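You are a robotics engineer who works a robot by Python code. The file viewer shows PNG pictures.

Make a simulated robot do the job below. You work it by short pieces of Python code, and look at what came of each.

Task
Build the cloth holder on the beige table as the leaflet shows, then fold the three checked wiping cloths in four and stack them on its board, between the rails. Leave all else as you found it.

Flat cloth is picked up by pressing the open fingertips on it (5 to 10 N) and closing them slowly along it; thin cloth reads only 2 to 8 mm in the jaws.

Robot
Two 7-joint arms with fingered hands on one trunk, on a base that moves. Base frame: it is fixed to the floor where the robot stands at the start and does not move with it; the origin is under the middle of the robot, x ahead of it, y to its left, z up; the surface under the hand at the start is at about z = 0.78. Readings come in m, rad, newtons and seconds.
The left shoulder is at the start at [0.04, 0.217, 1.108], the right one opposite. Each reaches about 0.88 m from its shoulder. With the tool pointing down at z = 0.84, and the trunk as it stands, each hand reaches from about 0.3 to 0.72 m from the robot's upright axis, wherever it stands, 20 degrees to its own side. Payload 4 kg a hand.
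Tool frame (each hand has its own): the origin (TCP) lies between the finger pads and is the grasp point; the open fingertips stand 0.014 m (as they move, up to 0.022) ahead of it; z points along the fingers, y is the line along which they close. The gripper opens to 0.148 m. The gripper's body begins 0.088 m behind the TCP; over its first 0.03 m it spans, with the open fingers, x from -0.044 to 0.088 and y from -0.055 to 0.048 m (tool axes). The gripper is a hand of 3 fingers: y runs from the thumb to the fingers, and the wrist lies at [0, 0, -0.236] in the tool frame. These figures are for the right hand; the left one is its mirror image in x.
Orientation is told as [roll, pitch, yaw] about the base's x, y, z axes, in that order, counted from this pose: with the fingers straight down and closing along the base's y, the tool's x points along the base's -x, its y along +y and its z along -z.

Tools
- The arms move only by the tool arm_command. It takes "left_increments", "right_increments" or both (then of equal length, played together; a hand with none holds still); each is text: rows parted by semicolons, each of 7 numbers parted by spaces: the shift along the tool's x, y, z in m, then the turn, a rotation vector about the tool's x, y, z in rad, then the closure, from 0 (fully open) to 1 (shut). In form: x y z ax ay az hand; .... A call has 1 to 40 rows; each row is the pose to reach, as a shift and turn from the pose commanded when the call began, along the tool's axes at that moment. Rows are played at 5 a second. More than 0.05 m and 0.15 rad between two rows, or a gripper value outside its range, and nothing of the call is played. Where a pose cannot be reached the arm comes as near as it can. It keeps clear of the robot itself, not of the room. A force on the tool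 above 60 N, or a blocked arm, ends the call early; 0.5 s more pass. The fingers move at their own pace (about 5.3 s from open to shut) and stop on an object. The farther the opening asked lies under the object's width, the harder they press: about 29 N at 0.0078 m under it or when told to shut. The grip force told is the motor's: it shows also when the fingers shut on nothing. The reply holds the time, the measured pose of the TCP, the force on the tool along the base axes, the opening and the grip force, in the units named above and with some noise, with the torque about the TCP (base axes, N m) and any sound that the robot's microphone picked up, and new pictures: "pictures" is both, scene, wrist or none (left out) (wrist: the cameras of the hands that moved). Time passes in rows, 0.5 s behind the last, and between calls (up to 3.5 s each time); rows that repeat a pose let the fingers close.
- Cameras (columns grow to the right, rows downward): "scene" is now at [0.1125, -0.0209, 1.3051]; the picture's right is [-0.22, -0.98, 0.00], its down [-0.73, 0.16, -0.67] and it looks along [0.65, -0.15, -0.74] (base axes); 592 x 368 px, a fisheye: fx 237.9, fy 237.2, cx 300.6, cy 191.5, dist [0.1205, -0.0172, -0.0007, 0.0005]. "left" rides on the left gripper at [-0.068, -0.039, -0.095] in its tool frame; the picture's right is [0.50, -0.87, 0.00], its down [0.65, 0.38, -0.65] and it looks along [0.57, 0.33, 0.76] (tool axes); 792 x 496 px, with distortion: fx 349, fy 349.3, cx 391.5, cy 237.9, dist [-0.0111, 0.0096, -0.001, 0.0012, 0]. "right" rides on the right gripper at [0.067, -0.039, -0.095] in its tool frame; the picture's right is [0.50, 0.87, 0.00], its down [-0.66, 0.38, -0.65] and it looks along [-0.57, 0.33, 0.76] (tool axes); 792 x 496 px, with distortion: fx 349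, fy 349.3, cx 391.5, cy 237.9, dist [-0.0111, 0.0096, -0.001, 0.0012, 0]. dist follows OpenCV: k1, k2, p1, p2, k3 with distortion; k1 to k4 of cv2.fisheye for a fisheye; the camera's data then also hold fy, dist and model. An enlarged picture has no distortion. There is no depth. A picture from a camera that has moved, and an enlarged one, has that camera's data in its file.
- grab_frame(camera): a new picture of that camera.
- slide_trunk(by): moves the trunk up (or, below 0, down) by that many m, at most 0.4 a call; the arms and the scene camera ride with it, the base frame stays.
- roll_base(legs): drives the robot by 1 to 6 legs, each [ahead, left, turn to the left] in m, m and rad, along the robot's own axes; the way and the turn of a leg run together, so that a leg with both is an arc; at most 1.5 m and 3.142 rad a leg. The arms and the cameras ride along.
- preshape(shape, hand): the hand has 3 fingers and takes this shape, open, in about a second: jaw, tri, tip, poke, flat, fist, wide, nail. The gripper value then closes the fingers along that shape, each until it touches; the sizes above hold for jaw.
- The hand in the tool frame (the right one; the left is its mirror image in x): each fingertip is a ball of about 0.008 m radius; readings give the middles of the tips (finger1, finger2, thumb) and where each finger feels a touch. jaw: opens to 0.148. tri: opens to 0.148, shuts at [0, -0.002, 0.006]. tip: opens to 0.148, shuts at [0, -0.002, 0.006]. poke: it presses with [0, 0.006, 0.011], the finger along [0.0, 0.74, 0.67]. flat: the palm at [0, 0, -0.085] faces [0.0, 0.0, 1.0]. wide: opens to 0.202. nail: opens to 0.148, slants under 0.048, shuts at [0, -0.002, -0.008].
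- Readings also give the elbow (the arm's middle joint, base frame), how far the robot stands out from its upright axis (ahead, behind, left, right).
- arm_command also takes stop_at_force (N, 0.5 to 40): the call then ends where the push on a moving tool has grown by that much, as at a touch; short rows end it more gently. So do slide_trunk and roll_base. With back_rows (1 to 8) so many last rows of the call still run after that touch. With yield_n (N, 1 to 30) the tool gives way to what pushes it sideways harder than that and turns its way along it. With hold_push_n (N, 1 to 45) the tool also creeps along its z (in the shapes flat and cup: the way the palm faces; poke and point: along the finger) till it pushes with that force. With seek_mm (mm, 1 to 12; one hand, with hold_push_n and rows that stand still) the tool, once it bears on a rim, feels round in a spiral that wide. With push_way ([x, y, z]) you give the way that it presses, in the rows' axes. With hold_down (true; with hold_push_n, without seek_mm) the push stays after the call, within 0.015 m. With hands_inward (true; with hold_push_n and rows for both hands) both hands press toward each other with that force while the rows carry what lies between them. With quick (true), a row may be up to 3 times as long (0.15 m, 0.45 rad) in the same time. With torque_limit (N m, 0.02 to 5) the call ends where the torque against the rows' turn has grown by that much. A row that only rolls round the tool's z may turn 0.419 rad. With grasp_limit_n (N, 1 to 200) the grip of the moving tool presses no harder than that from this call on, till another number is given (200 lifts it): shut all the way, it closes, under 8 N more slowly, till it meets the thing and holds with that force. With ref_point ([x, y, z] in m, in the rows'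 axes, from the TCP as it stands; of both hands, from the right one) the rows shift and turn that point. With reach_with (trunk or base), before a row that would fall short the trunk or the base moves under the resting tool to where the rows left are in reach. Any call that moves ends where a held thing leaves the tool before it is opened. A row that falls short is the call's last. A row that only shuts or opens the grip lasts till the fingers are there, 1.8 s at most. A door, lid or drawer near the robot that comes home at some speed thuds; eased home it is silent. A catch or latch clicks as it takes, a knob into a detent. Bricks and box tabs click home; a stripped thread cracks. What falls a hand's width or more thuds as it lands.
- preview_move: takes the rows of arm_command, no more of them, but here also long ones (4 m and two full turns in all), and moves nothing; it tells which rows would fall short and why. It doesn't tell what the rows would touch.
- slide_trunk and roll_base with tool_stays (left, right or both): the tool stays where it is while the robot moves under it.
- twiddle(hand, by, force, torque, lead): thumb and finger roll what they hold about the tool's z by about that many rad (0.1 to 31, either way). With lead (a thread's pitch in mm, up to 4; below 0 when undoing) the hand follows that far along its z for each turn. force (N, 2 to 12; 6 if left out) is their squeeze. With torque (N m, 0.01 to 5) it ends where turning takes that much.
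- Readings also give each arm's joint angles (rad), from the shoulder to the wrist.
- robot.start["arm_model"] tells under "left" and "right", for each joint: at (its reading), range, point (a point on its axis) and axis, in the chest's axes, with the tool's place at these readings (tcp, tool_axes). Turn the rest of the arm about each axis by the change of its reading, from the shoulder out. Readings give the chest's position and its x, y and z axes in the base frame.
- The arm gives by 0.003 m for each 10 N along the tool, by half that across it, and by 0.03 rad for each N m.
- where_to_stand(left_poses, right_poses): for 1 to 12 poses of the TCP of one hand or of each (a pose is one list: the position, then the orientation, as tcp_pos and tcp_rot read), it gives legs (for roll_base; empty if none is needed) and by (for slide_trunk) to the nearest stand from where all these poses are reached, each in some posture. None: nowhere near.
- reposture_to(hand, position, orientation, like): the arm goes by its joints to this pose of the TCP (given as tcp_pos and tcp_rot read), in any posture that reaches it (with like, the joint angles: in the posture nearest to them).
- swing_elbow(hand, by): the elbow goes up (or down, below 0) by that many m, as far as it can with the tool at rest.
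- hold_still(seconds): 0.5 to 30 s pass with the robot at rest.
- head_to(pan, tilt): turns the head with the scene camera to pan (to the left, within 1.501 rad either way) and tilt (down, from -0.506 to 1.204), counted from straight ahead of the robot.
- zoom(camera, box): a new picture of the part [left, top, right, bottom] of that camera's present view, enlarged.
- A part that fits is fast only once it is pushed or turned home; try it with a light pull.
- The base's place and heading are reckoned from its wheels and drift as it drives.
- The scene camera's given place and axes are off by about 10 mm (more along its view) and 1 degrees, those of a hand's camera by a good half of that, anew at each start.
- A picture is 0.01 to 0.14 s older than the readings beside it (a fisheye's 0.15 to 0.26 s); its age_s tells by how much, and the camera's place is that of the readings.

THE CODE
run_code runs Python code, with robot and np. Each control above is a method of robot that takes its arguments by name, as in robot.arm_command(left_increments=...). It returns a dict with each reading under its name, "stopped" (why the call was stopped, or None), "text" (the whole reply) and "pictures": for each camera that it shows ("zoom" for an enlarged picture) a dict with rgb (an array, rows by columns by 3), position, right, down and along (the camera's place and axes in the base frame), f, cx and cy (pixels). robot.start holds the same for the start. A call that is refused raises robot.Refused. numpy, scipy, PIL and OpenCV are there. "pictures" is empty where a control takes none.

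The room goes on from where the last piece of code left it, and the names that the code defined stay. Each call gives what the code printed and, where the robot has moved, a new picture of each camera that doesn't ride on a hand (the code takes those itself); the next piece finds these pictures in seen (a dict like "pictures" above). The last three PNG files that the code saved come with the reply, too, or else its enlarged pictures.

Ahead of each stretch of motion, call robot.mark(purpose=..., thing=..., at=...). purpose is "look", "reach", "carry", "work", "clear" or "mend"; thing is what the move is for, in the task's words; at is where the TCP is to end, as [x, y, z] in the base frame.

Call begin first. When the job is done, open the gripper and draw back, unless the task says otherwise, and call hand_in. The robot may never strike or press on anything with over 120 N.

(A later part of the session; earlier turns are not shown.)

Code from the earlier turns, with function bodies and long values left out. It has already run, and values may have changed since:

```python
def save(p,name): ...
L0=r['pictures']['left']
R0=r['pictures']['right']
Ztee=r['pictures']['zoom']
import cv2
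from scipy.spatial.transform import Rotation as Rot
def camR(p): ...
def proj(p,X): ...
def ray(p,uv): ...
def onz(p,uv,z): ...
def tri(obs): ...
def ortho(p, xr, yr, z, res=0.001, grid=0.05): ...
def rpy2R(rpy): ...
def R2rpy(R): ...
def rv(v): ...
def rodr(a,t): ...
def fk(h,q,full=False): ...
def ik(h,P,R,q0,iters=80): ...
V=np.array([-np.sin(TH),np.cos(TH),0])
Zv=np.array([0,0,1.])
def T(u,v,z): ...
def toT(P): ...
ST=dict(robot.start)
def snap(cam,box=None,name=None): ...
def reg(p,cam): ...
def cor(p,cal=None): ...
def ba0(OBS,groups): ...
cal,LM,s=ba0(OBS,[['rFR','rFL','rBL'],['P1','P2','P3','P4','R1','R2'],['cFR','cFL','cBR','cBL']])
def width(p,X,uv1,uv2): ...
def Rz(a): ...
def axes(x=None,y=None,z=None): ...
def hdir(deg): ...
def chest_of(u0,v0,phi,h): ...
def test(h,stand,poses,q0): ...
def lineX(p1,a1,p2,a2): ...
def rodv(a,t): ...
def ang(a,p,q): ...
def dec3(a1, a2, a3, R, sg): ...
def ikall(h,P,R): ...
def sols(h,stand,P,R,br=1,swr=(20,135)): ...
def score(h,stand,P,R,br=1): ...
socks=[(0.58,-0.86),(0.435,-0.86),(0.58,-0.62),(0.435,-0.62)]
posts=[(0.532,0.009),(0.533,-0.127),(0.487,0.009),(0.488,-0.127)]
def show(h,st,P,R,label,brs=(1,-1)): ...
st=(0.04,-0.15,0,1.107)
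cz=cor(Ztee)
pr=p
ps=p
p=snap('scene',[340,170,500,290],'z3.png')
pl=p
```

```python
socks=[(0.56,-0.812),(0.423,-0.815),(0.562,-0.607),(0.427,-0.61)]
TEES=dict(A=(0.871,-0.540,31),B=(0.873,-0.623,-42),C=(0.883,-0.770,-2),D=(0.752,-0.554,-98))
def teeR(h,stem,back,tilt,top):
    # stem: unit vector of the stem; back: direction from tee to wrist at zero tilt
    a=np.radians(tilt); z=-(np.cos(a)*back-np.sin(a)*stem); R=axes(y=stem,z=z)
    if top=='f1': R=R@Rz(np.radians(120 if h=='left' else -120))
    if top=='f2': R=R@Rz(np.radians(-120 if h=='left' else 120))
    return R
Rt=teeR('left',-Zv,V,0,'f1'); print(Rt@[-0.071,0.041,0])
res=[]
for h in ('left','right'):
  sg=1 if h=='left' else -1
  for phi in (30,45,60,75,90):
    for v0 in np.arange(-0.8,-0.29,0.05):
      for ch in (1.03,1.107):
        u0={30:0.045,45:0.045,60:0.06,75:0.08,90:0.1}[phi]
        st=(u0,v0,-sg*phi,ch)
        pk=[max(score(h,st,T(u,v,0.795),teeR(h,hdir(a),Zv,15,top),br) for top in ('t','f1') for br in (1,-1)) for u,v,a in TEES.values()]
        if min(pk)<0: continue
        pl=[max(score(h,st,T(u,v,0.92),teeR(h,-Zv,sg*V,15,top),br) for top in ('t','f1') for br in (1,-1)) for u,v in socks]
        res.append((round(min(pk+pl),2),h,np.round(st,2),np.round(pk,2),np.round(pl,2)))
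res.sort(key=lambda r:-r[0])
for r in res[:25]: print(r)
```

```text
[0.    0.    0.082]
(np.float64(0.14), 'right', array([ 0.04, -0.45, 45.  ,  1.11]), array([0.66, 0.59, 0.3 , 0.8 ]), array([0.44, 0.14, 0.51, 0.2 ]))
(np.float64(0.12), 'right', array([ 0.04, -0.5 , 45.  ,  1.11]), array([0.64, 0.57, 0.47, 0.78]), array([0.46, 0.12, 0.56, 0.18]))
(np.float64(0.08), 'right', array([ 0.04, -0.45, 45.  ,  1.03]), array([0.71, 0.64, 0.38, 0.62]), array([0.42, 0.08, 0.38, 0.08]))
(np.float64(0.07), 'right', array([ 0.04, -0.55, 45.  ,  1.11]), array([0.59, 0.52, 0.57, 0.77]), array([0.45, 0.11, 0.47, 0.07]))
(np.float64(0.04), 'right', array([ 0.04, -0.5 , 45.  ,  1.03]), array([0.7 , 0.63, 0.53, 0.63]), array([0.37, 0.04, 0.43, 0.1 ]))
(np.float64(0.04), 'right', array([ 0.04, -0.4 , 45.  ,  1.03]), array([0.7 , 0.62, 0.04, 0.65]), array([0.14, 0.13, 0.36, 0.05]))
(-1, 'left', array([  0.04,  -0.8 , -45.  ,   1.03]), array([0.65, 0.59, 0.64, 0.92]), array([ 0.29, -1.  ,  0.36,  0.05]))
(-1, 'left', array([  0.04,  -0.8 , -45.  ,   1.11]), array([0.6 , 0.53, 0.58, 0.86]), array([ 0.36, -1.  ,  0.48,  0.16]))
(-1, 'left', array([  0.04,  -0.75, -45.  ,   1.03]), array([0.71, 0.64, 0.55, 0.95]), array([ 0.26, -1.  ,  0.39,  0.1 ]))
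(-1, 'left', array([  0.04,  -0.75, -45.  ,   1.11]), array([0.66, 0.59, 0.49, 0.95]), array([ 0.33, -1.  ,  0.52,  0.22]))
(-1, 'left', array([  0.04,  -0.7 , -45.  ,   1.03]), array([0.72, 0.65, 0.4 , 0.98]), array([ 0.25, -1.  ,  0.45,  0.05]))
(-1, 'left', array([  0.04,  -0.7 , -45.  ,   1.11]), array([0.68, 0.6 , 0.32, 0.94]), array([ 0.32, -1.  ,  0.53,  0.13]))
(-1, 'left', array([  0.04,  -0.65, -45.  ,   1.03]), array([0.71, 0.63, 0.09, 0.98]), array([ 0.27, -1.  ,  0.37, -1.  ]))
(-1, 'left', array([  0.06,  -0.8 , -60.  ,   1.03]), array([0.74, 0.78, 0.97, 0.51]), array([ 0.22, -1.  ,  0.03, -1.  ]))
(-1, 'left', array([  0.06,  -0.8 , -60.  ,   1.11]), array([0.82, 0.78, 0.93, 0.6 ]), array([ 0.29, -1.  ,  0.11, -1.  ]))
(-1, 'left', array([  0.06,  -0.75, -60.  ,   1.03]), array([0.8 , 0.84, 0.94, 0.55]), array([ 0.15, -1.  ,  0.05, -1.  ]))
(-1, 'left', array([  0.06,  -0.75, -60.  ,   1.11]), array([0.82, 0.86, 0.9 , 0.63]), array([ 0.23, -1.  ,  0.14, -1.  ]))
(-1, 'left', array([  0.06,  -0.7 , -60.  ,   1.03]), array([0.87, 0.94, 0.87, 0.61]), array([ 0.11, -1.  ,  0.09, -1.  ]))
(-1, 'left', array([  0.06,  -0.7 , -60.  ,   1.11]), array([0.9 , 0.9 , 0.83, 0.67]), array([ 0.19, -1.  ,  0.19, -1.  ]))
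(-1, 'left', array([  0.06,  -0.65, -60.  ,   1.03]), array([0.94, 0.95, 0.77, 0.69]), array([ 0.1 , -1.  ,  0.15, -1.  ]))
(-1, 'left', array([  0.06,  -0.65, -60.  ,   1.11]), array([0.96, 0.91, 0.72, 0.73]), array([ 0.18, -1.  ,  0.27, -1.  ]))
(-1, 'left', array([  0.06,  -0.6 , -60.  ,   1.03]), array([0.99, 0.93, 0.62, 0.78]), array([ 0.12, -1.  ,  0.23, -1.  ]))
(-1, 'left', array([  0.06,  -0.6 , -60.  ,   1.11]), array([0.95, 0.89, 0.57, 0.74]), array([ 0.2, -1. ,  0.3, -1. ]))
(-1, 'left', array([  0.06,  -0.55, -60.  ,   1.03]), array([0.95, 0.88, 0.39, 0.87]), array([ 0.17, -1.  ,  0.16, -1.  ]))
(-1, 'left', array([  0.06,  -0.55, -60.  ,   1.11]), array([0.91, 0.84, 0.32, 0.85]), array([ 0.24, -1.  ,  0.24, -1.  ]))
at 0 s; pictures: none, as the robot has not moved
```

```python
res=[]
for h in ('left','right'):
  sg=1 if h=='left' else -1
  for phi in (30,40,50,60,75):
    for v0 in np.arange(-0.75,-0.29,0.05):
        u0={30:0.04,40:0.04,50:0.045,60:0.055,75:0.075}[phi]
        pks={}; pls={}
        for ch in (1.05,1.15,1.23,1.31):
            st=(u0,v0,-sg*phi,ch)
            pks[ch]=[max(score(h,st,T(u,v,0.795),teeR(h,hdir(a),Zv,15,top),br) for top in ('t','f1') for br in (1,-1)) for u,v,a in TEES.values()]
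            if ch==1.05 and min(pks[ch])<0: break
            pls[ch]=[max(score(h,st,T(u,v,0.92),teeR(h,-Zv,sg*V,15,top),br) for top in ('t','f1') for br in (1,-1)) for u,v in socks]
        if not pls: continue
        k=max(pls,key=lambda c:min(pls[c])); k2=max(pls,key=lambda c:min(pls[c]+pks[c]))
        res.append((round(min(pls[k]+pks[1.05]),2),h,phi,round(v0,2),k,np.round(pls[k],2),'same',k2,np.round(pks[k2],2),np.round(pls[k2],2)))
res.sort(key=lambda r:-r[0])
for r in res[:30]: print(*r)
```

```text
0.26 right 40 -0.5 1.15 [0.4  0.28 0.6  0.26] same 1.15 [0.39 0.28 0.18 0.78] [0.4  0.28 0.6  0.26]
0.19 right 40 -0.45 1.15 [0.43 0.29 0.68 0.38] same 1.05 [0.56 0.47 0.19 0.67] [0.55 0.2  0.53 0.25]
0.16 right 40 -0.55 1.15 [0.47 0.29 0.51 0.16] same 1.15 [0.28 0.15 0.33 0.67] [0.47 0.29 0.51 0.16]
0.1 left 40 -0.75 1.23 [0.62 0.22 0.77 0.1 ] same 1.15 [0.43 0.33 0.02 0.84] [0.45 0.01 0.67 0.32]
0.09 right 40 -0.6 1.15 [0.56 0.32 0.44 0.09] same 1.05 [0.3  0.19 0.53 0.62] [ 0.49  0.19  0.38 -1.  ]
0.08 right 50 -0.45 1.15 [0.35 0.08 0.43 0.11] same 1.15 [0.68 0.6  0.25 0.91] [0.35 0.08 0.43 0.11]
0.06 right 50 -0.6 1.15 [0.39 0.06 0.44 0.06] same 1.15 [0.55 0.48 0.63 0.8 ] [0.39 0.06 0.44 0.06]
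0.05 right 50 -0.5 1.15 [0.32 0.05 0.48 0.18] same 1.15 [0.67 0.6  0.45 0.88] [0.32 0.05 0.48 0.18]
0.04 left 50 -0.7 1.23 [0.53 0.15 0.53 0.04] same 1.23 [ 0.49  0.39 -0.02  0.87] [0.53 0.15 0.53 0.04]
0.04 right 50 -0.55 1.15 [0.35 0.04 0.53 0.16] same 1.15 [0.63 0.56 0.57 0.86] [0.35 0.04 0.53 0.16]
-1 left 50 -0.75 1.05 [ 0.24 -1.    0.32  0.01] same 1.05 [0.77 0.71 0.67 0.85] [ 0.24 -1.    0.32  0.01]
-1 left 50 -0.65 1.05 [ 0.23 -1.    0.37 -1.  ] same 1.05 [0.79 0.72 0.37 0.97] [ 0.23 -1.    0.37 -1.  ]
-1 left 60 -0.75 1.05 [ 0.18 -1.    0.08 -1.  ] same 1.05 [0.82 0.86 0.9  0.57] [ 0.18 -1.    0.08 -1.  ]
-1 left 60 -0.7 1.05 [ 0.14 -1.    0.13 -1.  ] same 1.05 [0.89 0.9  0.83 0.63] [ 0.14 -1.    0.13 -1.  ]
-1 left 60 -0.65 1.05 [ 0.13 -1.    0.2  -1.  ] same 1.05 [0.97 0.91 0.73 0.7 ] [ 0.13 -1.    0.2  -1.  ]
-1 left 60 -0.6 1.05 [ 0.15 -1.    0.26 -1.  ] same 1.05 [0.96 0.89 0.57 0.79] [ 0.15 -1.    0.26 -1.  ]
-1 left 60 -0.55 1.05 [ 0.2  -1.    0.19 -1.  ] same 1.05 [0.92 0.85 0.33 0.89] [ 0.2  -1.    0.19 -1.  ]
-1 left 75 -0.75 1.05 [-1 -1 -1 -1] same 1.05 [0.44 0.47 0.72 0.24] [-1 -1 -1 -1]
-1 left 75 -0.7 1.05 [ 0.08 -1.   -1.   -1.  ] same 1.05 [0.48 0.51 0.83 0.27] [ 0.08 -1.   -1.   -1.  ]
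-1 left 75 -0.65 1.05 [ 0.03 -1.   -1.   -1.  ] same 1.05 [0.54 0.58 0.94 0.32] [ 0.03 -1.   -1.   -1.  ]
-1 left 75 -0.6 1.05 [ 0.02 -1.   -1.   -1.  ] same 1.05 [0.63 0.66 0.95 0.38] [ 0.02 -1.   -1.   -1.  ]
-1 left 75 -0.55 1.05 [ 0.03 -1.   -1.   -1.  ] same 1.05 [0.72 0.76 0.83 0.46] [ 0.03 -1.   -1.   -1.  ]
-1 left 75 -0.5 1.05 [ 0.08 -1.    0.09 -1.  ] same 1.05 [0.83 0.87 0.66 0.56] [ 0.08 -1.    0.09 -1.  ]
-1 left 75 -0.45 1.05 [ 0.16 -1.    0.04 -1.  ] same 1.05 [0.94 0.98 0.41 0.67] [ 0.16 -1.    0.04 -1.  ]
-1 right 50 -0.7 1.05 [ 0.35  0.04  0.24 -1.  ] same 1.05 [0.35 0.28 0.75 0.55] [ 0.35  0.04  0.24 -1.  ]
-1 right 50 -0.65 1.05 [ 0.31 -1.    0.27 -1.  ] same 1.05 [0.54 0.49 0.76 0.66] [ 0.31 -1.    0.27 -1.  ]
-1 right 50 -0.4 1.05 [-1.    0.07  0.29 -1.  ] same 1.05 [0.76 0.68 0.12 0.7 ] [-1.    0.07  0.29 -1.  ]
-1 right 60 -0.75 1.05 [ 0.17 -1.    0.14 -1.  ] same 1.05 [0.55 0.51 0.92 0.67] [ 0.17 -1.    0.14 -1.  ]
-1 right 60 -0.7 1.05 [ 0.11 -1.    0.16 -1.  ] same 1.05 [0.71 0.67 0.94 0.68] [ 0.11 -1.    0.16 -1.  ]
-1 right 60 -0.65 1.05 [ 0.07 -1.    0.21 -1.  ] same 1.05 [0.83 0.78 0.93 0.64] [ 0.07 -1.    0.21 -1.  ]
at 0 s; pictures: none, as the robot has not moved
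```

```python
for st in [(0.04,-0.33,25,1.15),(0.04,-0.2,10,1.107)]:
    print(st)
    for s in (1,-1):
        for u,v in (posts[0],posts[3]): show('right',st,T(u,v+s*0.023,0.803),axes(x=s*V,z=-Zv),'pick s%d %s'%(s,(u,v)))
    for u,v in socks:
        for d in (-75,-45,-15,15,45,75): show('right',st,T(u,v,0.87),axes(x=Zv,z=hdir(d)),'place %s d%d'%((u,v),d))
st=(0.04,-0.5,40,1.15); print(st)
for top in ('t','f1'):
    for n,(u,v,a) in TEES.items(): show('right',st,T(u,v,0.795),teeR('right',hdir(a),Zv,15,top),'tee %s %s'%(n,top))
    for u,v in socks: show('right',st,T(u,v,0.92),teeR('right',-Zv,-V,15,top),'put %s %s'%((u,v),top))
```

```text
1.09]
pick s-1 (0.488, -0.127) -1 sw 54..132 best 84 [ 1.37  0.32 -1.54  1.78  2.01 -1.93 -0.88] m 0.72 elb [ 0.48 -0.43  1.04]
place (0.56, -0.812) d-75 1 sw 72..132 best 72 [ 0.21  0.97 -0.39  1.65  1.78  2.2  -0.72] m 0.66 elb [ 0.24 -0.68  0.9 ]
place (0.56, -0.812) d-75 -1 sw 72..132 best 72 [ 0.21  0.97 -0.39  1.65  0.2  -2.2  -2.3 ] m 0.66 elb [ 0.24 -0.68  0.9 ]
place (0.56, -0.812) d-45 1 sw 108..132 best 108 [-0.29  1.35 -0.32  1.87  2.11  1.67  0.  ] m 0.65 elb [ 0.18 -0.75  1.01]
place (0.56, -0.812) d-45 -1 sw 108..132 best 108 [-0.29  1.35 -0.32  1.87 -0.02 -1.67 -2.13] m 0.65 elb [ 0.18 -0.75  1.01]
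place (0.56, -0.812) d-15 1 sw 72..132 best 132 [ 1.59  1.7  -2.47  1.71  1.75  1.14  0.85] m 0.09 elb [ 0.15 -0.77  1.08]
place (0.56, -0.812) d-15 -1 sw 72..132 best 132 [ 1.59  1.7  -2.47  1.71 -0.77 -1.14 -1.67] m 0.09 elb [ 0.15 -0.77  1.08]
place (0.56, -0.812) d15 1 sw 66..72 best 66 [ 2.7   2.22 -2.48  1.2  -0.74  0.92  2.77] m 0.09 elb [ 0.11 -0.71  0.91]
place (0.56, -0.812) d15 -1 none
place (0.56, -0.812) d45 1 none
place (0.56, -0.812) d45 -1 none
place (0.56, -0.812) d75 1 none
place (0.56, -0.812) d75 -1 none
place (0.423, -0.815) d-75 1 none
place (0.423, -0.815) d-75 -1 none
place (0.423, -0.815) d-45 1 none
place (0.423, -0.815) d-45 -1 none
place (0.423, -0.815) d-15 1 sw 84..132 best 102 [ 1.96  2.36 -2.42  1.9   1.41  0.52  1.02] m 0.15 elb [-0.05 -0.71  0.99]
place (0.423, -0.815) d-15 -1 sw 84..132 best 102 [ 1.96  2.36 -2.42  1.9  -1.46 -0.52 -1.85] m 0.15 elb [-0.05 -0.71  0.99]
place (0.423, -0.815) d15 1 sw 66..132 best 90 [ 2.14  2.32 -2.29  1.4  -0.32  0.99  2.45] m 0.25 elb [-0.01 -0.72  0.97]
place (0.423, -0.815) d15 -1 sw 96..132 best 102 [ 2.01  2.23 -2.37  1.4  -2.65 -1.01 -0.35] m 0.20 elb [-0.01 -0.73  1.  ]
place (0.423, -0.815) d45 1 sw 48..72 best 59 [ 2.87  2.07 -2.4   0.49 -1.56  2.38  2.  ] m 0.10 elb [ 0.15 -0.73  0.95]
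place (0.423, -0.815) d45 1 sw 24..59 best 24 [-0.06  1.    1.18  0.49 -2.36  2.67  1.87] m 0.19 elb [ 0.17 -0.72  0.93]
place (0.423, -0.815) d75 1 none
place (0.423, -0.815) d75 -1 none
place (0.562, -0.607) d-75 1 none
place (0.562, -0.607) d-75 -1 none
place (0.562, -0.607) d-45 1 sw 84..96 best 84 [ 0.39  1.02 -0.98  2.15  1.47  2.53 -0.89] m 0.33 elb [ 0.26 -0.68  0.92]
place (0.562, -0.607) d-45 -1 sw 84..96 best 84 [ 0.39  1.02 -0.98  2.15  0.35 -2.53 -2.02] m 0.33 elb [ 0.26 -0.68  0.92]
place (0.562, -0.607) d-15 1 sw 102..132 best 102 [-0.28  1.24 -0.41  2.21  1.89  1.46 -0.09] m 0.30 elb [ 0.17 -0.74  0.98]
place (0.562, -0.607) d-15 -1 sw 102..132 best 102 [-0.28  1.24 -0.41  2.21 -0.4  -1.46 -2.38] m 0.30 elb [ 0.17 -0.74  0.98]
place (0.562, -0.607) d15 1 none
place (0.562, -0.607) d15 -1 none
place (0.562, -0.607) d45 1 sw 132..132 best 132 [ 0.74  1.54 -1.59  1.48  0.46  1.22  1.75] m 0.73 elb [ 0.21 -0.76  1.08]
place (0.562, -0.607) d45 -1 sw 132..132 best 132 [ 0.74  1.54 -1.59  1.48 -2.01 -1.22 -0.71] m 0.73 elb [ 0.21 -0.76  1.08]
place (0.562, -0.607) d75 1 sw 24..132 best 42 [ 0.39  0.9   0.22  0.73 -1.83  2.4   2.16] m 0.43 elb [ 0.28 -0.67  0.91]
place (0.562, -0.607) d75 -1 sw 78..132 best 108 [ 0.7   1.2  -1.15  0.73 -2.37 -2.08  0.22] m 0.43 elb [ 0.28 -0.71  1.  ]
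place (0.427, -0.61) d-75 1 none
place (0.427, -0.61) d-75 -1 none
place (0.427, -0.61) d-45 1 none
place (0.427, -0.61) d-45 -1 none
place (0.427, -0.61) d-15 1 none
place (0.427, -0.61) d-15 -1 none
place (0.427, -0.61) d45 1 sw 78..132 best 78 [ 2.33  2.39 -2.39  1.75 -0.81  1.17  2.68] m 0.17 elb [-0.   -0.7   0.92]
place (0.427, -0.61) d45 -1 sw 108..132 best 132 [ 1.57  1.89 -2.46  1.75 -2.25 -1.21 -0.75] m 0.11 elb [ 0.08 -0.77  1.08]
place (0.427, -0.61) d75 1 none
place (0.427, -0.61) d75 -1 none
(0.04, -0.5, 40, 1.15)
tee A t 1 sw 48..132 best 66 [ 1.09  0.81 -0.87  0.69 -2.45  1.51  2.62] m 0.38 elb [ 0.56 -0.67  1.05]
tee A t -1 sw 24..132 best 24 [ 0.97  0.63 -0.08  0.69  1.03 -1.77  0.28] m 0.39 elb [ 0.55 -0.63  1.01]
tee B t 1 sw 24..24 best 24 [ 1.02  0.64 -0.11  0.58  2.76  1.83 -2.77] m 0.10 elb [ 0.55 -0.63  1.02]
tee B t 1 sw 66..132 best 78 [ 1.2   0.82 -1.14  0.58 -2.55  1.6  -2.43] m 0.28 elb [ 0.56 -0.67  1.07]
tee B t -1 sw 24..132 best 24 [ 1.02  0.64 -0.11  0.58  0.78 -1.83  1.53] m 0.28 elb [ 0.55 -0.63  1.02]
tee C t 1 sw 48..132 best 54 [ 0.95  0.99 -0.45  0.48 -2.68  1.51  2.75] m 0.18 elb [ 0.54 -0.75  1.05]
tee C t -1 sw 24..132 best 24 [ 0.91  0.89  0.09  0.48  0.91 -1.62  0.42] m 0.18 elb [ 0.55 -0.73  1.04]
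tee D t 1 sw 29..48 best 42 [ 0.85  0.66 -0.38  1.08  2.57  2.66 -1.94] m 0.21 elb [ 0.53 -0.65  0.98]
tee D t 1 sw 78..132 best 108 [ 1.47  0.88 -1.87  1.08 -2.11  1.73 -1.04] m 0.69 elb [ 0.57 -0.68  1.12]
tee D t -1 sw 29..84 best 42 [ 0.85  0.66 -0.38  1.08  1.65 -2.66 -2.86] m 0.14 elb [ 0.53 -0.65  0.98]
put (0.56, -0.812) t 1 sw 36..132 best 90 [ 2.06  2.16 -2.15  1.25 -1.13  1.97 -2.47] m 0.40 elb [ 0.3  -0.98  1.05]
put (0.56, -0.812) t -1 sw 108..132 best 132 [ 1.4   1.94 -2.19  1.25 -2.48 -1.83  1.43] m 0.37 elb [ 0.35 -0.98  1.15]
put (0.423, -0.815) t 1 sw 84..132 best 126 [ 1.45  2.33 -2.19  1.64 -0.7   1.71 -2.79] m 0.21 elb [ 0.21 -1.01  1.16]
put (0.423, -0.815) t -1 sw 119..132 best 132 [ 1.37  2.29 -2.22  1.64 -2.73 -1.7   1.3 ] m 0.14 elb [ 0.23 -1.    1.18]
put (0.562, -0.607) t 1 sw 54..132 best 119 [ 1.42  1.85 -2.08  1.86 -0.17  0.95 -2.45] m 0.49 elb [ 0.38 -0.96  1.15]
put (0.562, -0.607) t -1 sw 54..84 best 59 [ 2.58  2.36 -2.34  1.86  2.6  -1.49  2.35] m 0.21 elb [ 0.3  -0.92  0.93]
put (0.562, -0.607) t -1 sw 119..132 best 132 [ 0.88  1.81 -1.7   1.86 -2.53 -1.    0.97] m 0.33 elb [ 0.41 -0.95  1.18]
put (0.427, -0.61) t 1 sw 78..132 best 108 [ 1.73  2.28 -2.29  2.25 -0.69  0.86 -2.07] m 0.26 elb [ 0.23 -1.    1.1 ]
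put (0.427, -0.61) t -1 sw 78..102 best 96 [ 1.91  2.39 -2.29  2.25  2.73 -0.99  1.8 ] m 0.14 elb [ 0.2  -0.99  1.05]
tee A f1 1 sw 48..132 best 66 [ 1.09  0.81 -0.87  0.69 -2.45  1.51  0.53] m 0.39 elb [ 0.56 -0.67  1.05]
tee A f1 -1 sw 24..132 best 24 [ 0.97  0.63 -0.08  0.69  1.03 -1.77 -1.82] m 0.39 elb [ 0.55 -0.63  1.01]
tee B f1 1 sw 24..24 best 24 [ 1.02  0.64 -0.11  0.58  2.76  1.83  1.42] m 0.10 elb [ 0.55 -0.63  1.02]
tee B f1 1 sw 66..132 best 78 [ 1.2   0.82 -1.14  0.58 -2.55  1.6   1.76] m 0.28 elb [ 0.56 -0.67  1.07]
tee B f1 -1 sw 24..132 best 24 [ 1.02  0.64 -0.11  0.58  0.78 -1.83 -0.56] m 0.28 elb [ 0.55 -0.63  1.02]
tee C f1 1 sw 48..132 best 54 [ 0.95  0.99 -0.45  0.48 -2.68  1.51  0.66] m 0.18 elb [ 0.54 -0.75  1.05]
tee C f1 -1 sw 24..132 best 24 [ 0.92  0.89  0.09  0.48  0.91 -1.62 -1.67] m 0.18 elb [ 0.55 -0.73  1.04]
tee D f1 1 sw 29..48 best 42 [ 0.85  0.66 -0.38  1.08  2.57  2.66  2.25] m 0.21 elb [ 0.53 -0.65  0.98]
tee D f1 1 sw 78..84 best 78 [ 1.11  0.86 -1.13  1.08 -2.75  2.14  2.87] m 0.11 elb [ 0.56 -0.68  1.05]
tee D f1 -1 sw 29..132 best 84 [ 1.18  0.88 -1.27  1.08  1.91 -2.06  1.19] m 0.78 elb [ 0.56 -0.69  1.06]
put (0.56, -0.812) f1 1 sw 36..132 best 90 [ 2.06  2.16 -2.15  1.25 -1.13  1.97  1.72] m 0.40 elb [ 0.3  -0.98  1.05]
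put (0.56, -0.812) f1 -1 sw 108..132 best 132 [ 1.4   1.94 -2.2   1.25 -2.48 -1.83 -0.66] m 0.37 elb [ 0.35 -0.98  1.15]
put (0.423, -0.815) f1 1 sw 84..132 best 132 [ 1.37  2.29 -2.22  1.64 -0.62  1.7   1.32] m 0.28 elb [ 0.23 -1.    1.18]
put (0.423, -0.815) f1 -1 sw 119..132 best 132 [ 1.37  2.29 -2.22  1.64 -2.73 -1.7  -0.79] m 0.14 elb [ 0.23 -1.    1.18]
put (0.562, -0.607) f1 1 sw 54..132 best 132 [ 0.88  1.81 -1.7   1.86  0.07  1.    1.48] m 0.60 elb [ 0.41 -0.95  1.18]
put (0.562, -0.607) f1 -1 sw 54..84 best 59 [ 2.58  2.36 -2.34  1.86  2.6  -1.49  0.25] m 0.21 elb [ 0.3  -0.92  0.93]
put (0.562, -0.607) f1 -1 sw 119..132 best 132 [ 0.88  1.81 -1.7   1.86 -2.53 -1.   -1.13] m 0.33 elb [ 0.41 -0.95  1.18]
put (0.427, -0.61) f1 1 sw 78..132 best 108 [ 1.73  2.28 -2.29  2.25 -0.69  0.86  2.12] m 0.26 elb [ 0.23 -1.    1.1 ]
put (0.427, -0.61) f1 -1 sw 78..102 best 96 [ 1.91  2.39 -2.29  2.25  2.73 -0.99 -0.29] m 0.14 elb [ 0.2  -0.99  1.05]
at 0 s; pictures: none, as the robot has not moved
```

```python
for st in [(0.04,-0.5,-15,1.107),(0.04,-0.48,-25,1.05)]:
    print(st)
    for s in (1,-1):
        for u,v in (posts[0],posts[3]): show('left',st,T(u,v-s*0.023,0.803),axes(x=s*V,z=-Zv),'pick s%d %s'%(s,(u,v)))
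    for u,v in socks:
        for d in (-105,-90,-70,-50): show('left',st,T(u,v,0.87),axes(x=-Zv,z=hdir(d)),'place %s d%d'%((u,v),d))
```

```text
87  0.86  2.56 -1.15  0.29] m 0.30 elb [ 0.42 -0.39  0.9 ]
place (0.56, -0.812) d-105 -1 sw 90..132 best 108 [ 1.3   0.09 -1.98  0.86 -2.33 -1.04 -0.38] m 0.49 elb [ 0.48 -0.38  1.  ]
place (0.56, -0.812) d-90 1 sw 66..132 best 114 [ 1.38  0.17 -2.11  1.25  1.06  0.72  1.65] m 0.43 elb [ 0.49 -0.36  1.03]
place (0.56, -0.812) d-90 -1 sw 84..132 best 114 [ 1.38  0.17 -2.11  1.25 -1.71 -0.72 -1.12] m 0.43 elb [ 0.49 -0.36  1.03]
place (0.56, -0.812) d-70 1 sw 72..132 best 108 [ 1.35  0.18 -2.07  1.53  1.96  0.83  0.67] m 0.50 elb [ 0.49 -0.35  1.02]
place (0.56, -0.812) d-70 -1 sw 72..132 best 108 [ 1.35  0.18 -2.07  1.53 -0.75 -0.83 -2.04] m 0.50 elb [ 0.49 -0.35  1.02]
place (0.56, -0.812) d-50 1 sw 72..132 best 72 [ 0.98  0.15 -1.59  1.62  2.22  1.04 -0.19] m 0.55 elb [ 0.44 -0.36  0.91]
place (0.56, -0.812) d-50 -1 sw 72..132 best 90 [ 1.18  0.12 -1.86  1.62 -0.26 -1.22 -2.47] m 0.52 elb [ 0.46 -0.37  0.96]
place (0.423, -0.815) d-105 1 sw 72..132 best 114 [ 1.41  0.16 -2.16  1.52  1.04  0.72  1.54] m 0.41 elb [ 0.49 -0.36  1.03]
place (0.423, -0.815) d-105 -1 sw 84..132 best 114 [ 1.41  0.16 -2.16  1.52 -1.73 -0.72 -1.23] m 0.41 elb [ 0.49 -0.36  1.03]
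place (0.423, -0.815) d-90 1 sw 78..132 best 108 [ 1.36  0.19 -2.11  1.74  1.73  0.74  0.79] m 0.44 elb [ 0.49 -0.35  1.02]
place (0.423, -0.815) d-90 -1 sw 78..132 best 108 [ 1.36  0.19 -2.11  1.74 -1.03 -0.74 -1.97] m 0.44 elb [ 0.49 -0.35  1.02]
place (0.423, -0.815) d-70 1 sw 78..132 best 84 [ 1.09  0.19 -1.85  1.89  2.15  1.02 -0.06] m 0.59 elb [ 0.45 -0.35  0.93]
place (0.423, -0.815) d-70 -1 sw 78..132 best 96 [ 1.23  0.13 -2.02  1.89 -0.4  -1.17 -2.43] m 0.54 elb [ 0.47 -0.37  0.97]
place (0.423, -0.815) d-50 1 none
place (0.423, -0.815) d-50 -1 none
place (0.562, -0.607) d-105 1 sw 66..132 best 108 [ 1.29  0.63 -1.91  1.31  0.04  1.1   2.17] m 0.66 elb [ 0.47 -0.19  1.01]
place (0.562, -0.607) d-105 -1 sw 96..132 best 114 [ 1.36  0.61 -2.03  1.31 -2.37 -1.13 -0.45] m 0.49 elb [ 0.48 -0.2   1.03]
place (0.562, -0.607) d-90 1 sw 72..132 best 114 [ 1.37  0.7  -2.07  1.61  0.66  0.78  1.77] m 0.47 elb [ 0.47 -0.17  1.03]
place (0.562, -0.607) d-90 -1 sw 90..132 best 114 [ 1.37  0.7  -2.07  1.61 -2.07 -0.78 -0.97] m 0.47 elb [ 0.47 -0.17  1.03]
place (0.562, -0.607) d-70 1 sw 78..132 best 114 [ 1.36  0.72 -2.13  1.9   1.58  0.8   0.83] m 0.44 elb [ 0.46 -0.16  1.03]
place (0.562, -0.607) d-70 -1 sw 78..132 best 114 [ 1.36  0.72 -2.13  1.9  -1.14 -0.8  -1.9 ] m 0.44 elb [ 0.46 -0.16  1.03]
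place (0.562, -0.607) d-50 1 sw 78..132 best 78 [ 0.79  0.71 -1.43  2.08  2.17  0.86 -0.15] m 0.43 elb [ 0.4  -0.15  0.9 ]
place (0.562, -0.607) d-50 -1 sw 78..132 best 96 [ 1.1   0.69 -1.84  2.08 -0.53 -1.11 -2.49] m 0.43 elb [ 0.44 -0.17  0.96]
place (0.427, -0.61) d-105 1 sw 78..132 best 114 [ 1.36  0.73 -2.12  1.88  0.54  0.73  1.74] m 0.44 elb [ 0.46 -0.16  1.03]
place (0.427, -0.61) d-105 -1 sw 96..132 best 114 [ 1.36  0.73 -2.12  1.88 -2.23 -0.73 -1.03] m 0.44 elb [ 0.46 -0.16  1.03]
place (0.427, -0.61) d-90 1 sw 78..132 best 114 [ 1.32  0.76 -2.16  2.08  1.24  0.66  1.03] m 0.40 elb [ 0.46 -0.14  1.02]
place (0.427, -0.61) d-90 -1 sw 78..78 best 78 [ 0.66  0.83 -1.25  2.08  2.81 -0.17 -0.28] m 0.05 elb [ 0.37 -0.1   0.9 ]
place (0.427, -0.61) d-90 -1 sw 84..132 best 114 [ 1.32  0.76 -2.16  2.08 -1.56 -0.66 -1.77] m 0.40 elb [ 0.46 -0.14  1.02]
place (0.427, -0.61) d-70 1 none
place (0.427, -0.61) d-70 -1 none
place (0.427, -0.61) d-50 1 none
place (0.427, -0.61) d-50 -1 none
(0.04, -0.48, -25, 1.05)
pick s1 (0.532, 0.009) 1 sw 66..102 best 78 [ 2.13  1.87 -1.98  1.75 -2.45  2.16  2.73] m 0.27 elb [0.26 0.05 1.  ]
pick s1 (0.532, 0.009) -1 sw 59..132 best 96 [ 1.37  1.83 -1.48  1.75  2.15 -1.77  0.9 ] m 0.71 elb [0.26 0.05 1.07]
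pick s1 (0.488, -0.127) 1 sw 66..66 best 66 [ 2.75  1.94 -2.47  2.2  -2.77  2.58  2.94] m 0.06 elb [0.3  0.02 0.94]
pick s1 (0.488, -0.127) 1 sw 84..132 best 108 [ 0.6   1.84 -0.85  2.2  -1.96  1.49 -2.69] m 0.31 elb [0.3  0.04 1.12]
pick s1 (0.488, -0.127) -1 sw 66..132 best 78 [ 2.38  1.82 -2.25  2.2   2.26 -2.2   1.65] m 0.31 elb [0.29 0.04 0.99]
pick s-1 (0.532, 0.009) 1 sw 66..132 best 96 [ 1.4   1.85 -1.5   1.61 -2.08  1.77 -0.36] m 0.71 elb [0.25 0.06 1.06]
pick s-1 (0.532, 0.009) -1 sw 54..132 best 84 [ 1.86  1.86 -1.79  1.61  2.16 -2.01 -2.28] m 0.70 elb [0.25 0.06 1.02]
pick s-1 (0.488, -0.127) 1 sw 66..132 best 78 [ 2.17  1.89 -2.04  2.12 -2.44  2.2  -0.07] m 0.39 elb [0.26 0.05 0.99]
pick s-1 (0.488, -0.127) -1 sw 59..132 best 72 [ 2.38  1.93 -2.16  2.12  2.33 -2.37 -1.57] m 0.39 elb [0.26 0.04 0.96]
place (0.56, -0.812) d-105 1 sw 78..132 best 114 [ 1.47  0.35 -2.06  1.22  0.58  0.84  2.08] m 0.50 elb [ 0.53 -0.36  1.  ]
place (0.56, -0.812) d-105 -1 sw 90..132 best 114 [ 1.47  0.35 -2.06  1.22 -2.12 -0.84 -0.62] m 0.50 elb [ 0.53 -0.36  1.  ]
place (0.56, -0.812) d-90 1 sw 78..132 best 114 [ 1.51  0.4  -2.09  1.51  1.39  0.63  1.4 ] m 0.38 elb [ 0.53 -0.34  1.01]
place (0.56, -0.812) d-90 -1 sw 84..132 best 114 [ 1.51  0.4  -2.09  1.51 -1.43 -0.63 -1.42] m 0.38 elb [ 0.53 -0.34  1.01]
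place (0.56, -0.812) d-70 1 sw 84..132 best 108 [ 1.46  0.37 -2.03  1.75  2.17  0.92  0.44] m 0.54 elb [ 0.53 -0.35  1.  ]
place (0.56, -0.812) d-70 -1 sw 84..132 best 108 [ 1.46  0.37 -2.03  1.75 -0.48 -0.92 -2.22] m 0.54 elb [ 0.53 -0.35  1.  ]
place (0.56, -0.812) d-50 1 sw 84..132 best 90 [ 1.26  0.28 -1.78  1.82  2.29  1.4  -0.18] m 0.57 elb [ 0.51 -0.38  0.94]
place (0.56, -0.812) d-50 -1 sw 84..132 best 102 [ 1.4   0.24 -1.97  1.82  0.02 -1.49 -2.32] m 0.60 elb [ 0.51 -0.4   0.98]
place (0.423, -0.815) d-105 1 sw 84..132 best 114 [ 1.52  0.35 -2.13  1.75  1.36  0.64  1.31] m 0.39 elb [ 0.53 -0.36  1.02]
place (0.423, -0.815) d-105 -1 sw 84..132 best 114 [ 1.52  0.35 -2.13  1.75 -1.46 -0.64 -1.5 ] m 0.38 elb [ 0.53 -0.36  1.02]
place (0.423, -0.815) d-90 1 sw 84..132 best 108 [ 1.46  0.36 -2.06  1.94  2.    0.81  0.53] m 0.48 elb [ 0.53 -0.35  1.  ]
place (0.423, -0.815) d-90 -1 sw 84..132 best 108 [ 1.46  0.36 -2.06  1.94 -0.72 -0.81 -2.19] m 0.48 elb [ 0.53 -0.35  1.  ]
place (0.423, -0.815) d-70 1 sw 84..132 best 84 [ 1.16  0.3  -1.76  2.07  2.27  1.22 -0.26] m 0.44 elb [ 0.5  -0.36  0.9 ]
place (0.423, -0.815) d-70 -1 sw 84..132 best 96 [ 1.31  0.26 -1.94  2.07 -0.17 -1.35 -2.49] m 0.44 elb [ 0.51 -0.38  0.95]
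place (0.423, -0.815) d-50 1 none
place (0.423, -0.815) d-50 -1 none
place (0.562, -0.607) d-105 1 sw 78..132 best 108 [ 1.4   0.89 -1.91  1.6   0.17  0.9   2.21] m 0.54 elb [ 0.5  -0.16  1.  ]
place (0.562, -0.607) d-105 -1 sw 96..132 best 114 [ 1.49  0.87 -2.06  1.6  -2.35 -0.95 -0.55] m 0.50 elb [ 0.51 -0.17  1.02]
place (0.562, -0.607) d-90 1 sw 84..132 best 114 [ 1.5   0.94 -2.1   1.86  0.9   0.65  1.64] m 0.39 elb [ 0.5  -0.14  1.02]
place (0.562, -0.607) d-90 -1 sw 90..132 best 114 [ 1.5   0.94 -2.1   1.86 -1.91 -0.65 -1.17] m 0.39 elb [ 0.5  -0.14  1.02]
place (0.562, -0.607) d-70 1 sw 84..132 best 108 [ 1.37  0.97 -1.98  2.13  1.88  0.73  0.55] m 0.38 elb [ 0.49 -0.13  0.99]
place (0.562, -0.607) d-70 -1 sw 84..132 best 108 [ 1.37  0.97 -1.98  2.13 -0.88 -0.73 -2.21] m 0.38 elb [ 0.49 -0.13  0.99]
place (0.562, -0.607) d-50 1 sw 90..132 best 90 [ 1.01  0.87 -1.61  2.3   2.17  1.22 -0.22] m 0.21 elb [ 0.48 -0.16  0.91]
place (0.562, -0.607) d-50 -1 sw 90..132 best 90 [ 1.01  0.87 -1.61  2.3  -0.3  -1.22 -2.69] m 0.21 elb [ 0.48 -0.16  0.91]
place (0.427, -0.61) d-105 1 sw 84..132 best 114 [ 1.49  0.94 -2.15  2.11  0.8   0.6   1.6 ] m 0.36 elb [ 0.5  -0.14  1.02]
place (0.427, -0.61) d-105 -1 sw 96..132 best 114 [ 1.49  0.94 -2.15  2.11 -2.04 -0.6  -1.24] m 0.36 elb [ 0.5  -0.14  1.02]
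place (0.427, -0.61) d-90 1 sw 90..126 best 102 [ 1.16  1.03 -1.81  2.31  1.68  0.43  0.71] m 0.20 elb [ 0.47 -0.11  0.96]
place (0.427, -0.61) d-90 -1 sw 90..126 best 102 [ 1.16  1.03 -1.81  2.31 -1.25 -0.42 -2.22] m 0.20 elb [ 0.47 -0.11  0.96]
place (0.427, -0.61) d-70 1 none
place (0.427, -0.61) d-70 -1 none
place (0.427, -0.61) d-50 1 none
place (0.427, -0.61) d-50 -1 none
at 0 s; pictures: none, as the robot has not moved
```

```python
from scipy.spatial.transform import Slerp
CMD={}; GRIP={'left':0.0,'right':0.0}
def meas(h): return np.array(ST[h+'_tcp_pos'],float),rpy2R(ST[h+'_tcp_rot'])
def sync(h=None):
    for k in ([h] if h else ['left','right']): CMD[k]=meas(k)
sync()
def upd(r):
    for k in r:
        if k not in ('pictures','text'): ST[k]=r[k]
    return r
def brief(h,r=None):
    P,R=meas(h)
    print(h,'t=%.1f'%ST['clock'],'uvz',toT(P),'F',np.round(toT(np.array(ST[h+'_wrist_force'])),1),'w',ST[h+'_gripper_width'],'gf',ST[h+'_gripper_force'],'q',np.round(ST[h+'_joint angles'],2),'stopped:',ST.get('stopped'))
def plan(h,wps,v=0.04,w=0.12,sm=3,n=None):
    # wps: dicts/tuples (P,R,grip[,v[,minrows]]); returns smooth rows (P,R,g)
    P0,R0=CMD[h]; g0=GRIP[h]; ts=[0.]; Ps=[P0]; Rs=[R0]; gs=[g0]
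    for wp in wps:
        P,R,g=wp[:3]; vv=wp[3] if len(wp)>3 and wp[3] else v; mr=wp[4] if len(wp)>4 else 0
        P=Ps[-1] if P is None else np.array(P,float); R=Rs[-1] if R is None else R; g=gs[-1] if g is None else g
        d=max(np.linalg.norm(P-Ps[-1])/vv,Rot.from_matrix(Rs[-1].T@R).magnitude()/w,mr,0.05)
        ts.append(ts[-1]+d); Ps.append(P); Rs.append(R); gs.append(g)
    N=int(np.ceil(ts[-1]-1e-6)) if n is None else n-sm
    ts=np.array(ts)*N/ts[-1]; k=10
    tt=np.clip(np.arange(-sm*k,(N+sm)*k+1)/k,0,N*(1-1e-12))
    Pd=np.stack([np.interp(tt,ts,np.array(Ps)[:,i]) for i in range(3)],1); gd=np.interp(tt,ts,gs)
    Qd=Slerp(ts,Rot.from_matrix(np.array(Rs)))(np.minimum(tt,ts[-1])).as_quat()
    for i in range(1,len(Qd)):
        if Qd[i]@Qd[i-1]<0: Qd[i]*=-1
    D=np.c_[Pd,Qd,gd]
    if sm:
        win=np.hanning(sm*k+3)[1:-1]; win/=win.sum(); D=np.stack([np.convolve(D[:,i],win,'valid') for i in range(8)],1)
    D=D[k::k]
    return [(d[:3],Rot.from_quat(d[3:7]).as_matrix(),float(np.clip(d[7],0,1))) for d in D]
def totext(h,rows):
    P0,R0=CMD[h]; out=[]
    for P,R,g in rows: out.append(' '.join('%.5f'%x for x in np.r_[R0.T@(P-P0),Rot.from_matrix(R0.T@R).as_rotvec(),g]))
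    return '; '.join(out)
def play(rows,quiet=False,**kw):
    # rows: {hand:[(P,R,g)]}
    n=max(len(x) for x in rows.values()); rows={h:x+[x[-1]]*(n-len(x)) for h,x in rows.items()}
    for i in range(0,n,40):
        part={h:x[i:i+40] for h,x in rows.items()}
        r=upd(robot.arm_command(**{h+'_increments':totext(h,x) for h,x in part.items()},**kw))
        for h,x in part.items():
            GRIP[h]=x[-1][2]
            if r['stopped'] or 'hold_push_n' in kw or 'yield_n' in kw: sync(h)
            else:
                CMD[h]=(x[-1][0],x[-1][1]); P,R=meas(h); e=np.linalg.norm(P-CMD[h][0]); ea=Rot.from_matrix(R.T@CMD[h][1]).magnitude()
                if e>0.003 or ea>0.03: print('  off by',h,round(e,4),round(ea,3))
        if r['stopped']: break
    if not quiet:
        for h in rows: brief(h)
    return r
def go(h,wps,v=0.04,w=0.12,sm=3,**kw): return play({h:plan(h,wps,v,w,sm)},**kw)
def prev(h,wps,v=0.04,w=0.12,sm=3):
    rows=plan(h,wps,v,w,sm); rows=rows if len(rows)<=40 else rows[1::2][:39]+[rows[-1]]
    r=robot.preview_move(**{h+'_increments':totext(h,rows)}); print(len(rows),r['text']); return r
def mark(purpose,thing,P): robot.mark(purpose=purpose,thing=thing,at=[round(float(x),4) for x in P])
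def clos(r): return 1-2*(r-0.008)/0.148   # closure for a fingertip radius r
Rpick=axes(x=-V,z=-Zv)
Ph=T(0.526,0.0096+0.024,0.855)
wp=[(Ph+[0,0,0.04],Rpick,clos(0.033),None,16),(Ph,Rpick,None,0.02)]
prev('left',wp)
mark('reach','orange post',T(0.526,0.0336,0.802))
r=go('left',wp); print(r['text'])
p1=snap('left',None,'l.png')
```

```text
21 every row is in reach
left fingertips at the last pose, as now bent (base frame): [[0.448, 0.211, 0.85], [0.48, 0.073, 0.85], [0.584, 0.169, 0.85]]
left t=5.4 uvz [0.5253 0.0342 0.8563] F [0.  0.2 0.1] w 0.0488 gf 0.1 q [ 1.47  0.58 -1.45  1.74 -2.32  2.03  0.7 ] stopped: None
clock: 5.4
left_tcp_pos: [0.5044, 0.1506, 0.8563]
left_tcp_rot: [0.004, -0.004, 1.793]
left_wrist_force: [0.0, 0.2, 0.1]
left_wrist_torque: [-0.02, 0.01, 0.01]
left_gripper_width: 0.0488
left_gripper_force: 0.1
left_shape: jaw
left_fingertips: [[-0.0292, 0.0168, 0.0054], [0.0288, 0.0169, 0.0059], [0.0001, -0.0329, 0.0056]]
left_joint angles: [1.471, 0.579, -1.45, 1.74, -2.32, 2.028, 0.698]
left_elbow: [0.361, 0.392, 1.075]
right_tcp_pos: [0.3592, -0.2752, 0.9871]
right_tcp_rot: [0.002, 0.002, 0.0]
right_wrist_force: [-0.3, 0.2, -0.2]
right_wrist_torque: [-0.05, -0.04, 0.0]
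right_gripper_width: 0.1478
right_gripper_force: 0.1
right_shape: jaw
right_fingertips: [[0.071, 0.041, 0.0059], [-0.0714, 0.0403, 0.0059], [0.0004, -0.0824, 0.0064]]
right_joint angles: [1.691, 1.04, -1.253, 2.244, -2.131, 2.356, 1.951]
right_elbow: [0.247, -0.517, 1.138]
left joints allow a turn about the tool's z of: [3.84, -2.618]
trunk travel left (down, up): [-0.278, 0.228]
robot x, y, heading: [-0.001, 0.0017, 0.003]
stands out: [0.58, 0.28, 0.46, 0.59]
chest position: [0.0047, -0.0007, 1.1026]
chest axes: [[1.0, 0.0, -0.0043], [0.0, 1.0, 0.0007], [0.0043, -0.0007, 1.0]]
head pan, tilt: [-0.223, 0.834]
at 5 s; pictures: scene, l.png
```

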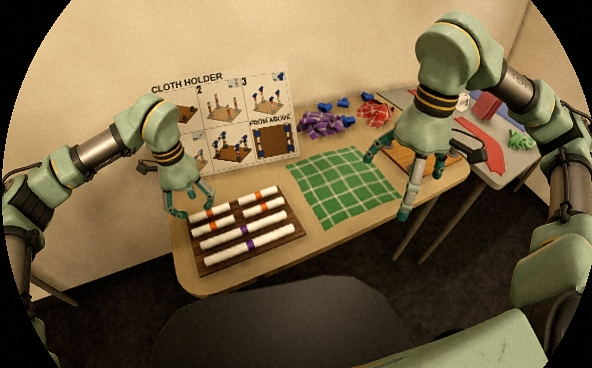

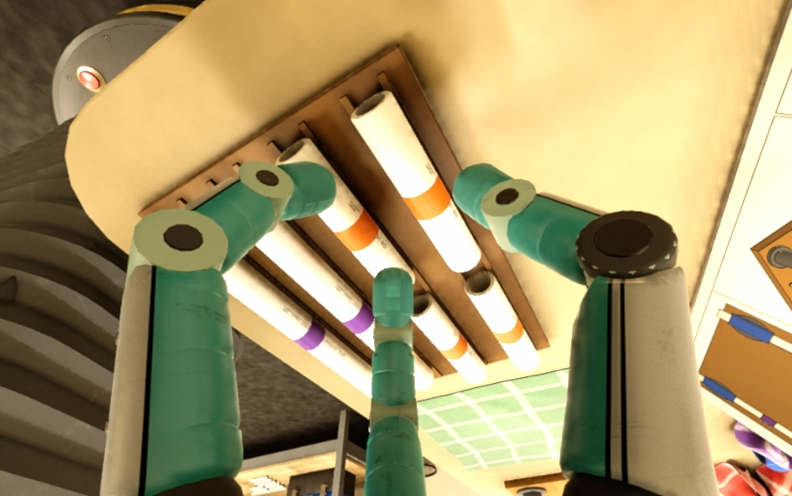

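```python
s1=snap('scene',[140,160,240,260],'z1.png')
s2=snap('scene',[148,70,238,140],'z2.png')
a2=snap('left',[200,30,620,400],'z3.png')
```

```text
at 5 s; pictures: z1.png, z2.png, z3.png
```

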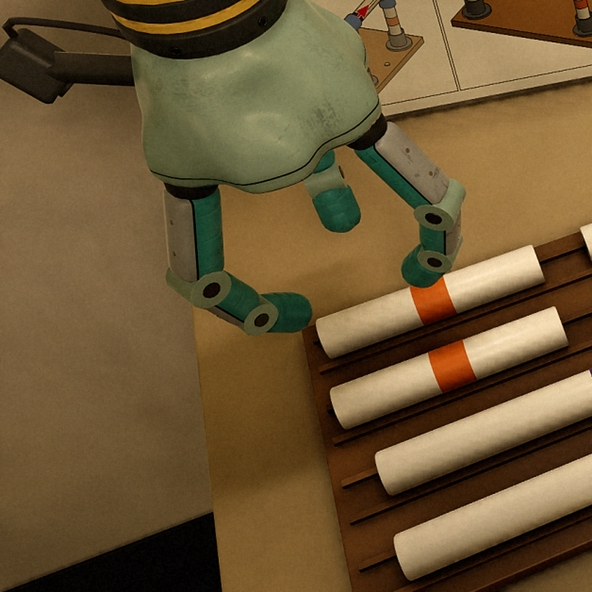

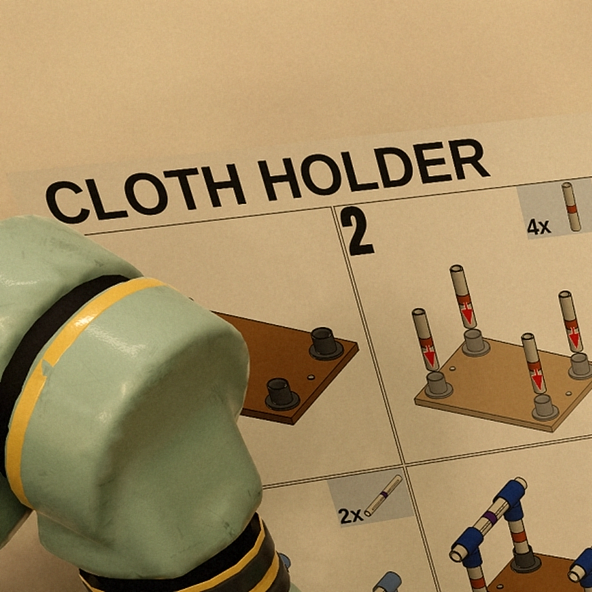

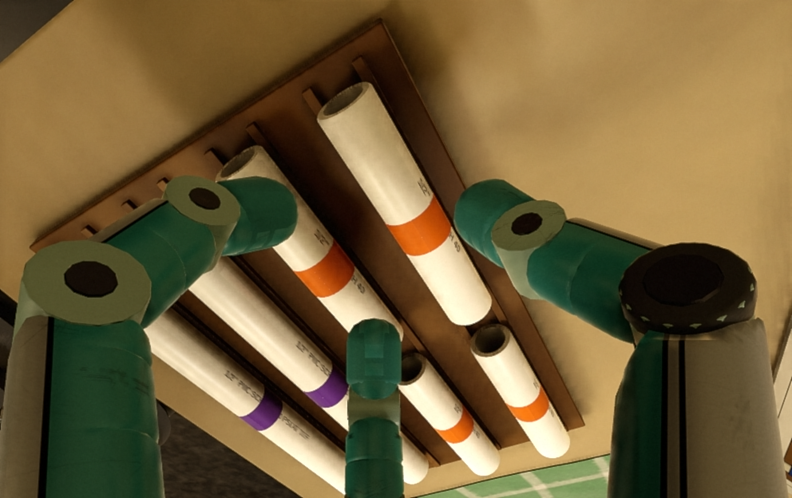

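```python
def totool(p,h=None):
    # picture p re-expressed in the tool frame of its hand
    h=h or p['cam']; P=np.array(p['st'][h+'_tcp_pos']); R=rpy2R(p['st'][h+'_tcp_rot']); q=dict(p)
    q['position']=R.T@(np.array(p['position'])-P)
    for k in ('right','down','along'): q[k]=R.T@np.array(p[k])
    return q
print(totool(p1)['position'],totool(p1)['along'],totool(L0)['position'],totool(L0)['along'])
def capRZ(p,uv,phi,side,w=0.009):
    q=totool(cor(p)); e=np.array([np.cos(phi),np.sin(phi),0]); n=side*np.array([-e[1],e[0],0]); d=ray(q,uv)[0]; o=q['position']
    t=(w-o@n)/(d@n); X=o+t*d; return np.round([X@e,X[2]],4)
f1=np.radians(150); thb=np.radians(-90)
for w in (0.009,0.011):
  print('w',w)
  print('open f1 PIP,DIP',capRZ(L0,(119,236),f1,1,w),capRZ(L0,(141,135),f1,1,w),' thumb',capRZ(L0,(678,239),thb,-1,w),capRZ(L0,(655,138),thb,-1,w))
  print('now  f1 PIP,DIP',capRZ(a2,(90,279),f1,1,w),capRZ(a2,(204,198),f1,1,w),' thumb',capRZ(a2,(683,277),thb,-1,w),capRZ(a2,(526,224),thb,-1,w))
  print('scene f1',capRZ(dict(s1,cam='scene'),(211,290),f1,-1,w) if False else '')
q=totool(cor(s1),'left')
for uv in ((211,290),(261,320)):
    e=np.array([np.cos(f1),np.sin(f1),0]); n=-np.array([-e[1],e[0],0]); d=ray(q,uv)[0]; o=q['position']; X=o+d*(0.009-o@n)/(d@n); print(X@e,X[2])
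def tips(h):
    P,R=meas(h); return np.array(ST[h+'_fingertips'])@R.T+P
def circ(im,p,X,r,col=(255,0,0)):
    uv=proj(p,X)[0]; d=np.linalg.norm(np.array(X)-p['position']); cv2.circle(im,(int(round(uv[0])),int(round(uv[1]))),int(round(p['f']*r/d)),col,1,cv2.LINE_AA)
def cyl(im,p,A,B,r,col=(0,255,0)):
    A=np.array(A);B=np.array(B); ax=(B-A)/np.linalg.norm(B-A); e1=np.cross(ax,A-p['position']); e1/=np.linalg.norm(e1); e2=np.cross(ax,e1)
    t=np.linspace(0,2*np.pi,40)[:,None]
    def pl(X): cv2.polylines(im,[np.round(proj(p,X)*8).astype(np.int32).clip(-1e6,1e6).astype(np.int32)],False,col,1,cv2.LINE_AA,3)
    for C in (A,B): pl(C+r*(np.cos(t)*e1+np.sin(t)*e2))
    D=abs((A-p['position'])@e2); s=-np.sign((A-p['position'])@e2)*r/D
    for sg in (1,-1): pl(np.linspace(A,B,8)+r*(sg*np.sqrt(max(1-s*s,0))*e1+s*e2))
im=a2['rgb'].copy(); c2=cor(a2)
for X in tips('left'): circ(im,c2,X,0.008)
for k in ('P1','P2','P3','P4'): cyl(im,c2,LM[k]-0.055*V,LM[k]+0.055*V,0.011)
save(im,'z1.png')
im=s1['rgb'].copy(); c2=cor(s1)
for X in tips('left'): circ(im,c2,X,0.008)
for k in ('P1','P2','P3','P4'): cyl(im,c2,LM[k]-0.055*V,LM[k]+0.055*V,0.011)
save(im,'z2.png')
```

```text
[-0.0676 -0.0394 -0.0941] [0.5669 0.3272 0.756 ] [-0.0679 -0.0386 -0.0941] [0.5679 0.3259 0.7558]
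w 0.009
open f1 PIP,DIP [ 0.0666 -0.0481] [ 0.0786 -0.0165]  thumb [ 0.0677 -0.0477] [ 0.0801 -0.016 ]
now  f1 PIP,DIP [ 0.0568 -0.0425] [ 0.0476 -0.0098]  thumb [ 0.061  -0.0428] [ 0.043 -0.015]
scene f1 
w 0.011
open f1 PIP,DIP [ 0.0659 -0.0497] [ 0.0775 -0.0191]  thumb [ 0.0669 -0.0493] [ 0.0789 -0.0185]
now  f1 PIP,DIP [ 0.0564 -0.0443] [ 0.0474 -0.0126]  thumb [ 0.0604 -0.0446] [ 0.043  -0.0176]
scene f1 
0.0570249038696339 -0.04248677391152217
0.0480407469959525 -0.010373385596244344
at 5 s; pictures: z1.png, z2.png
```

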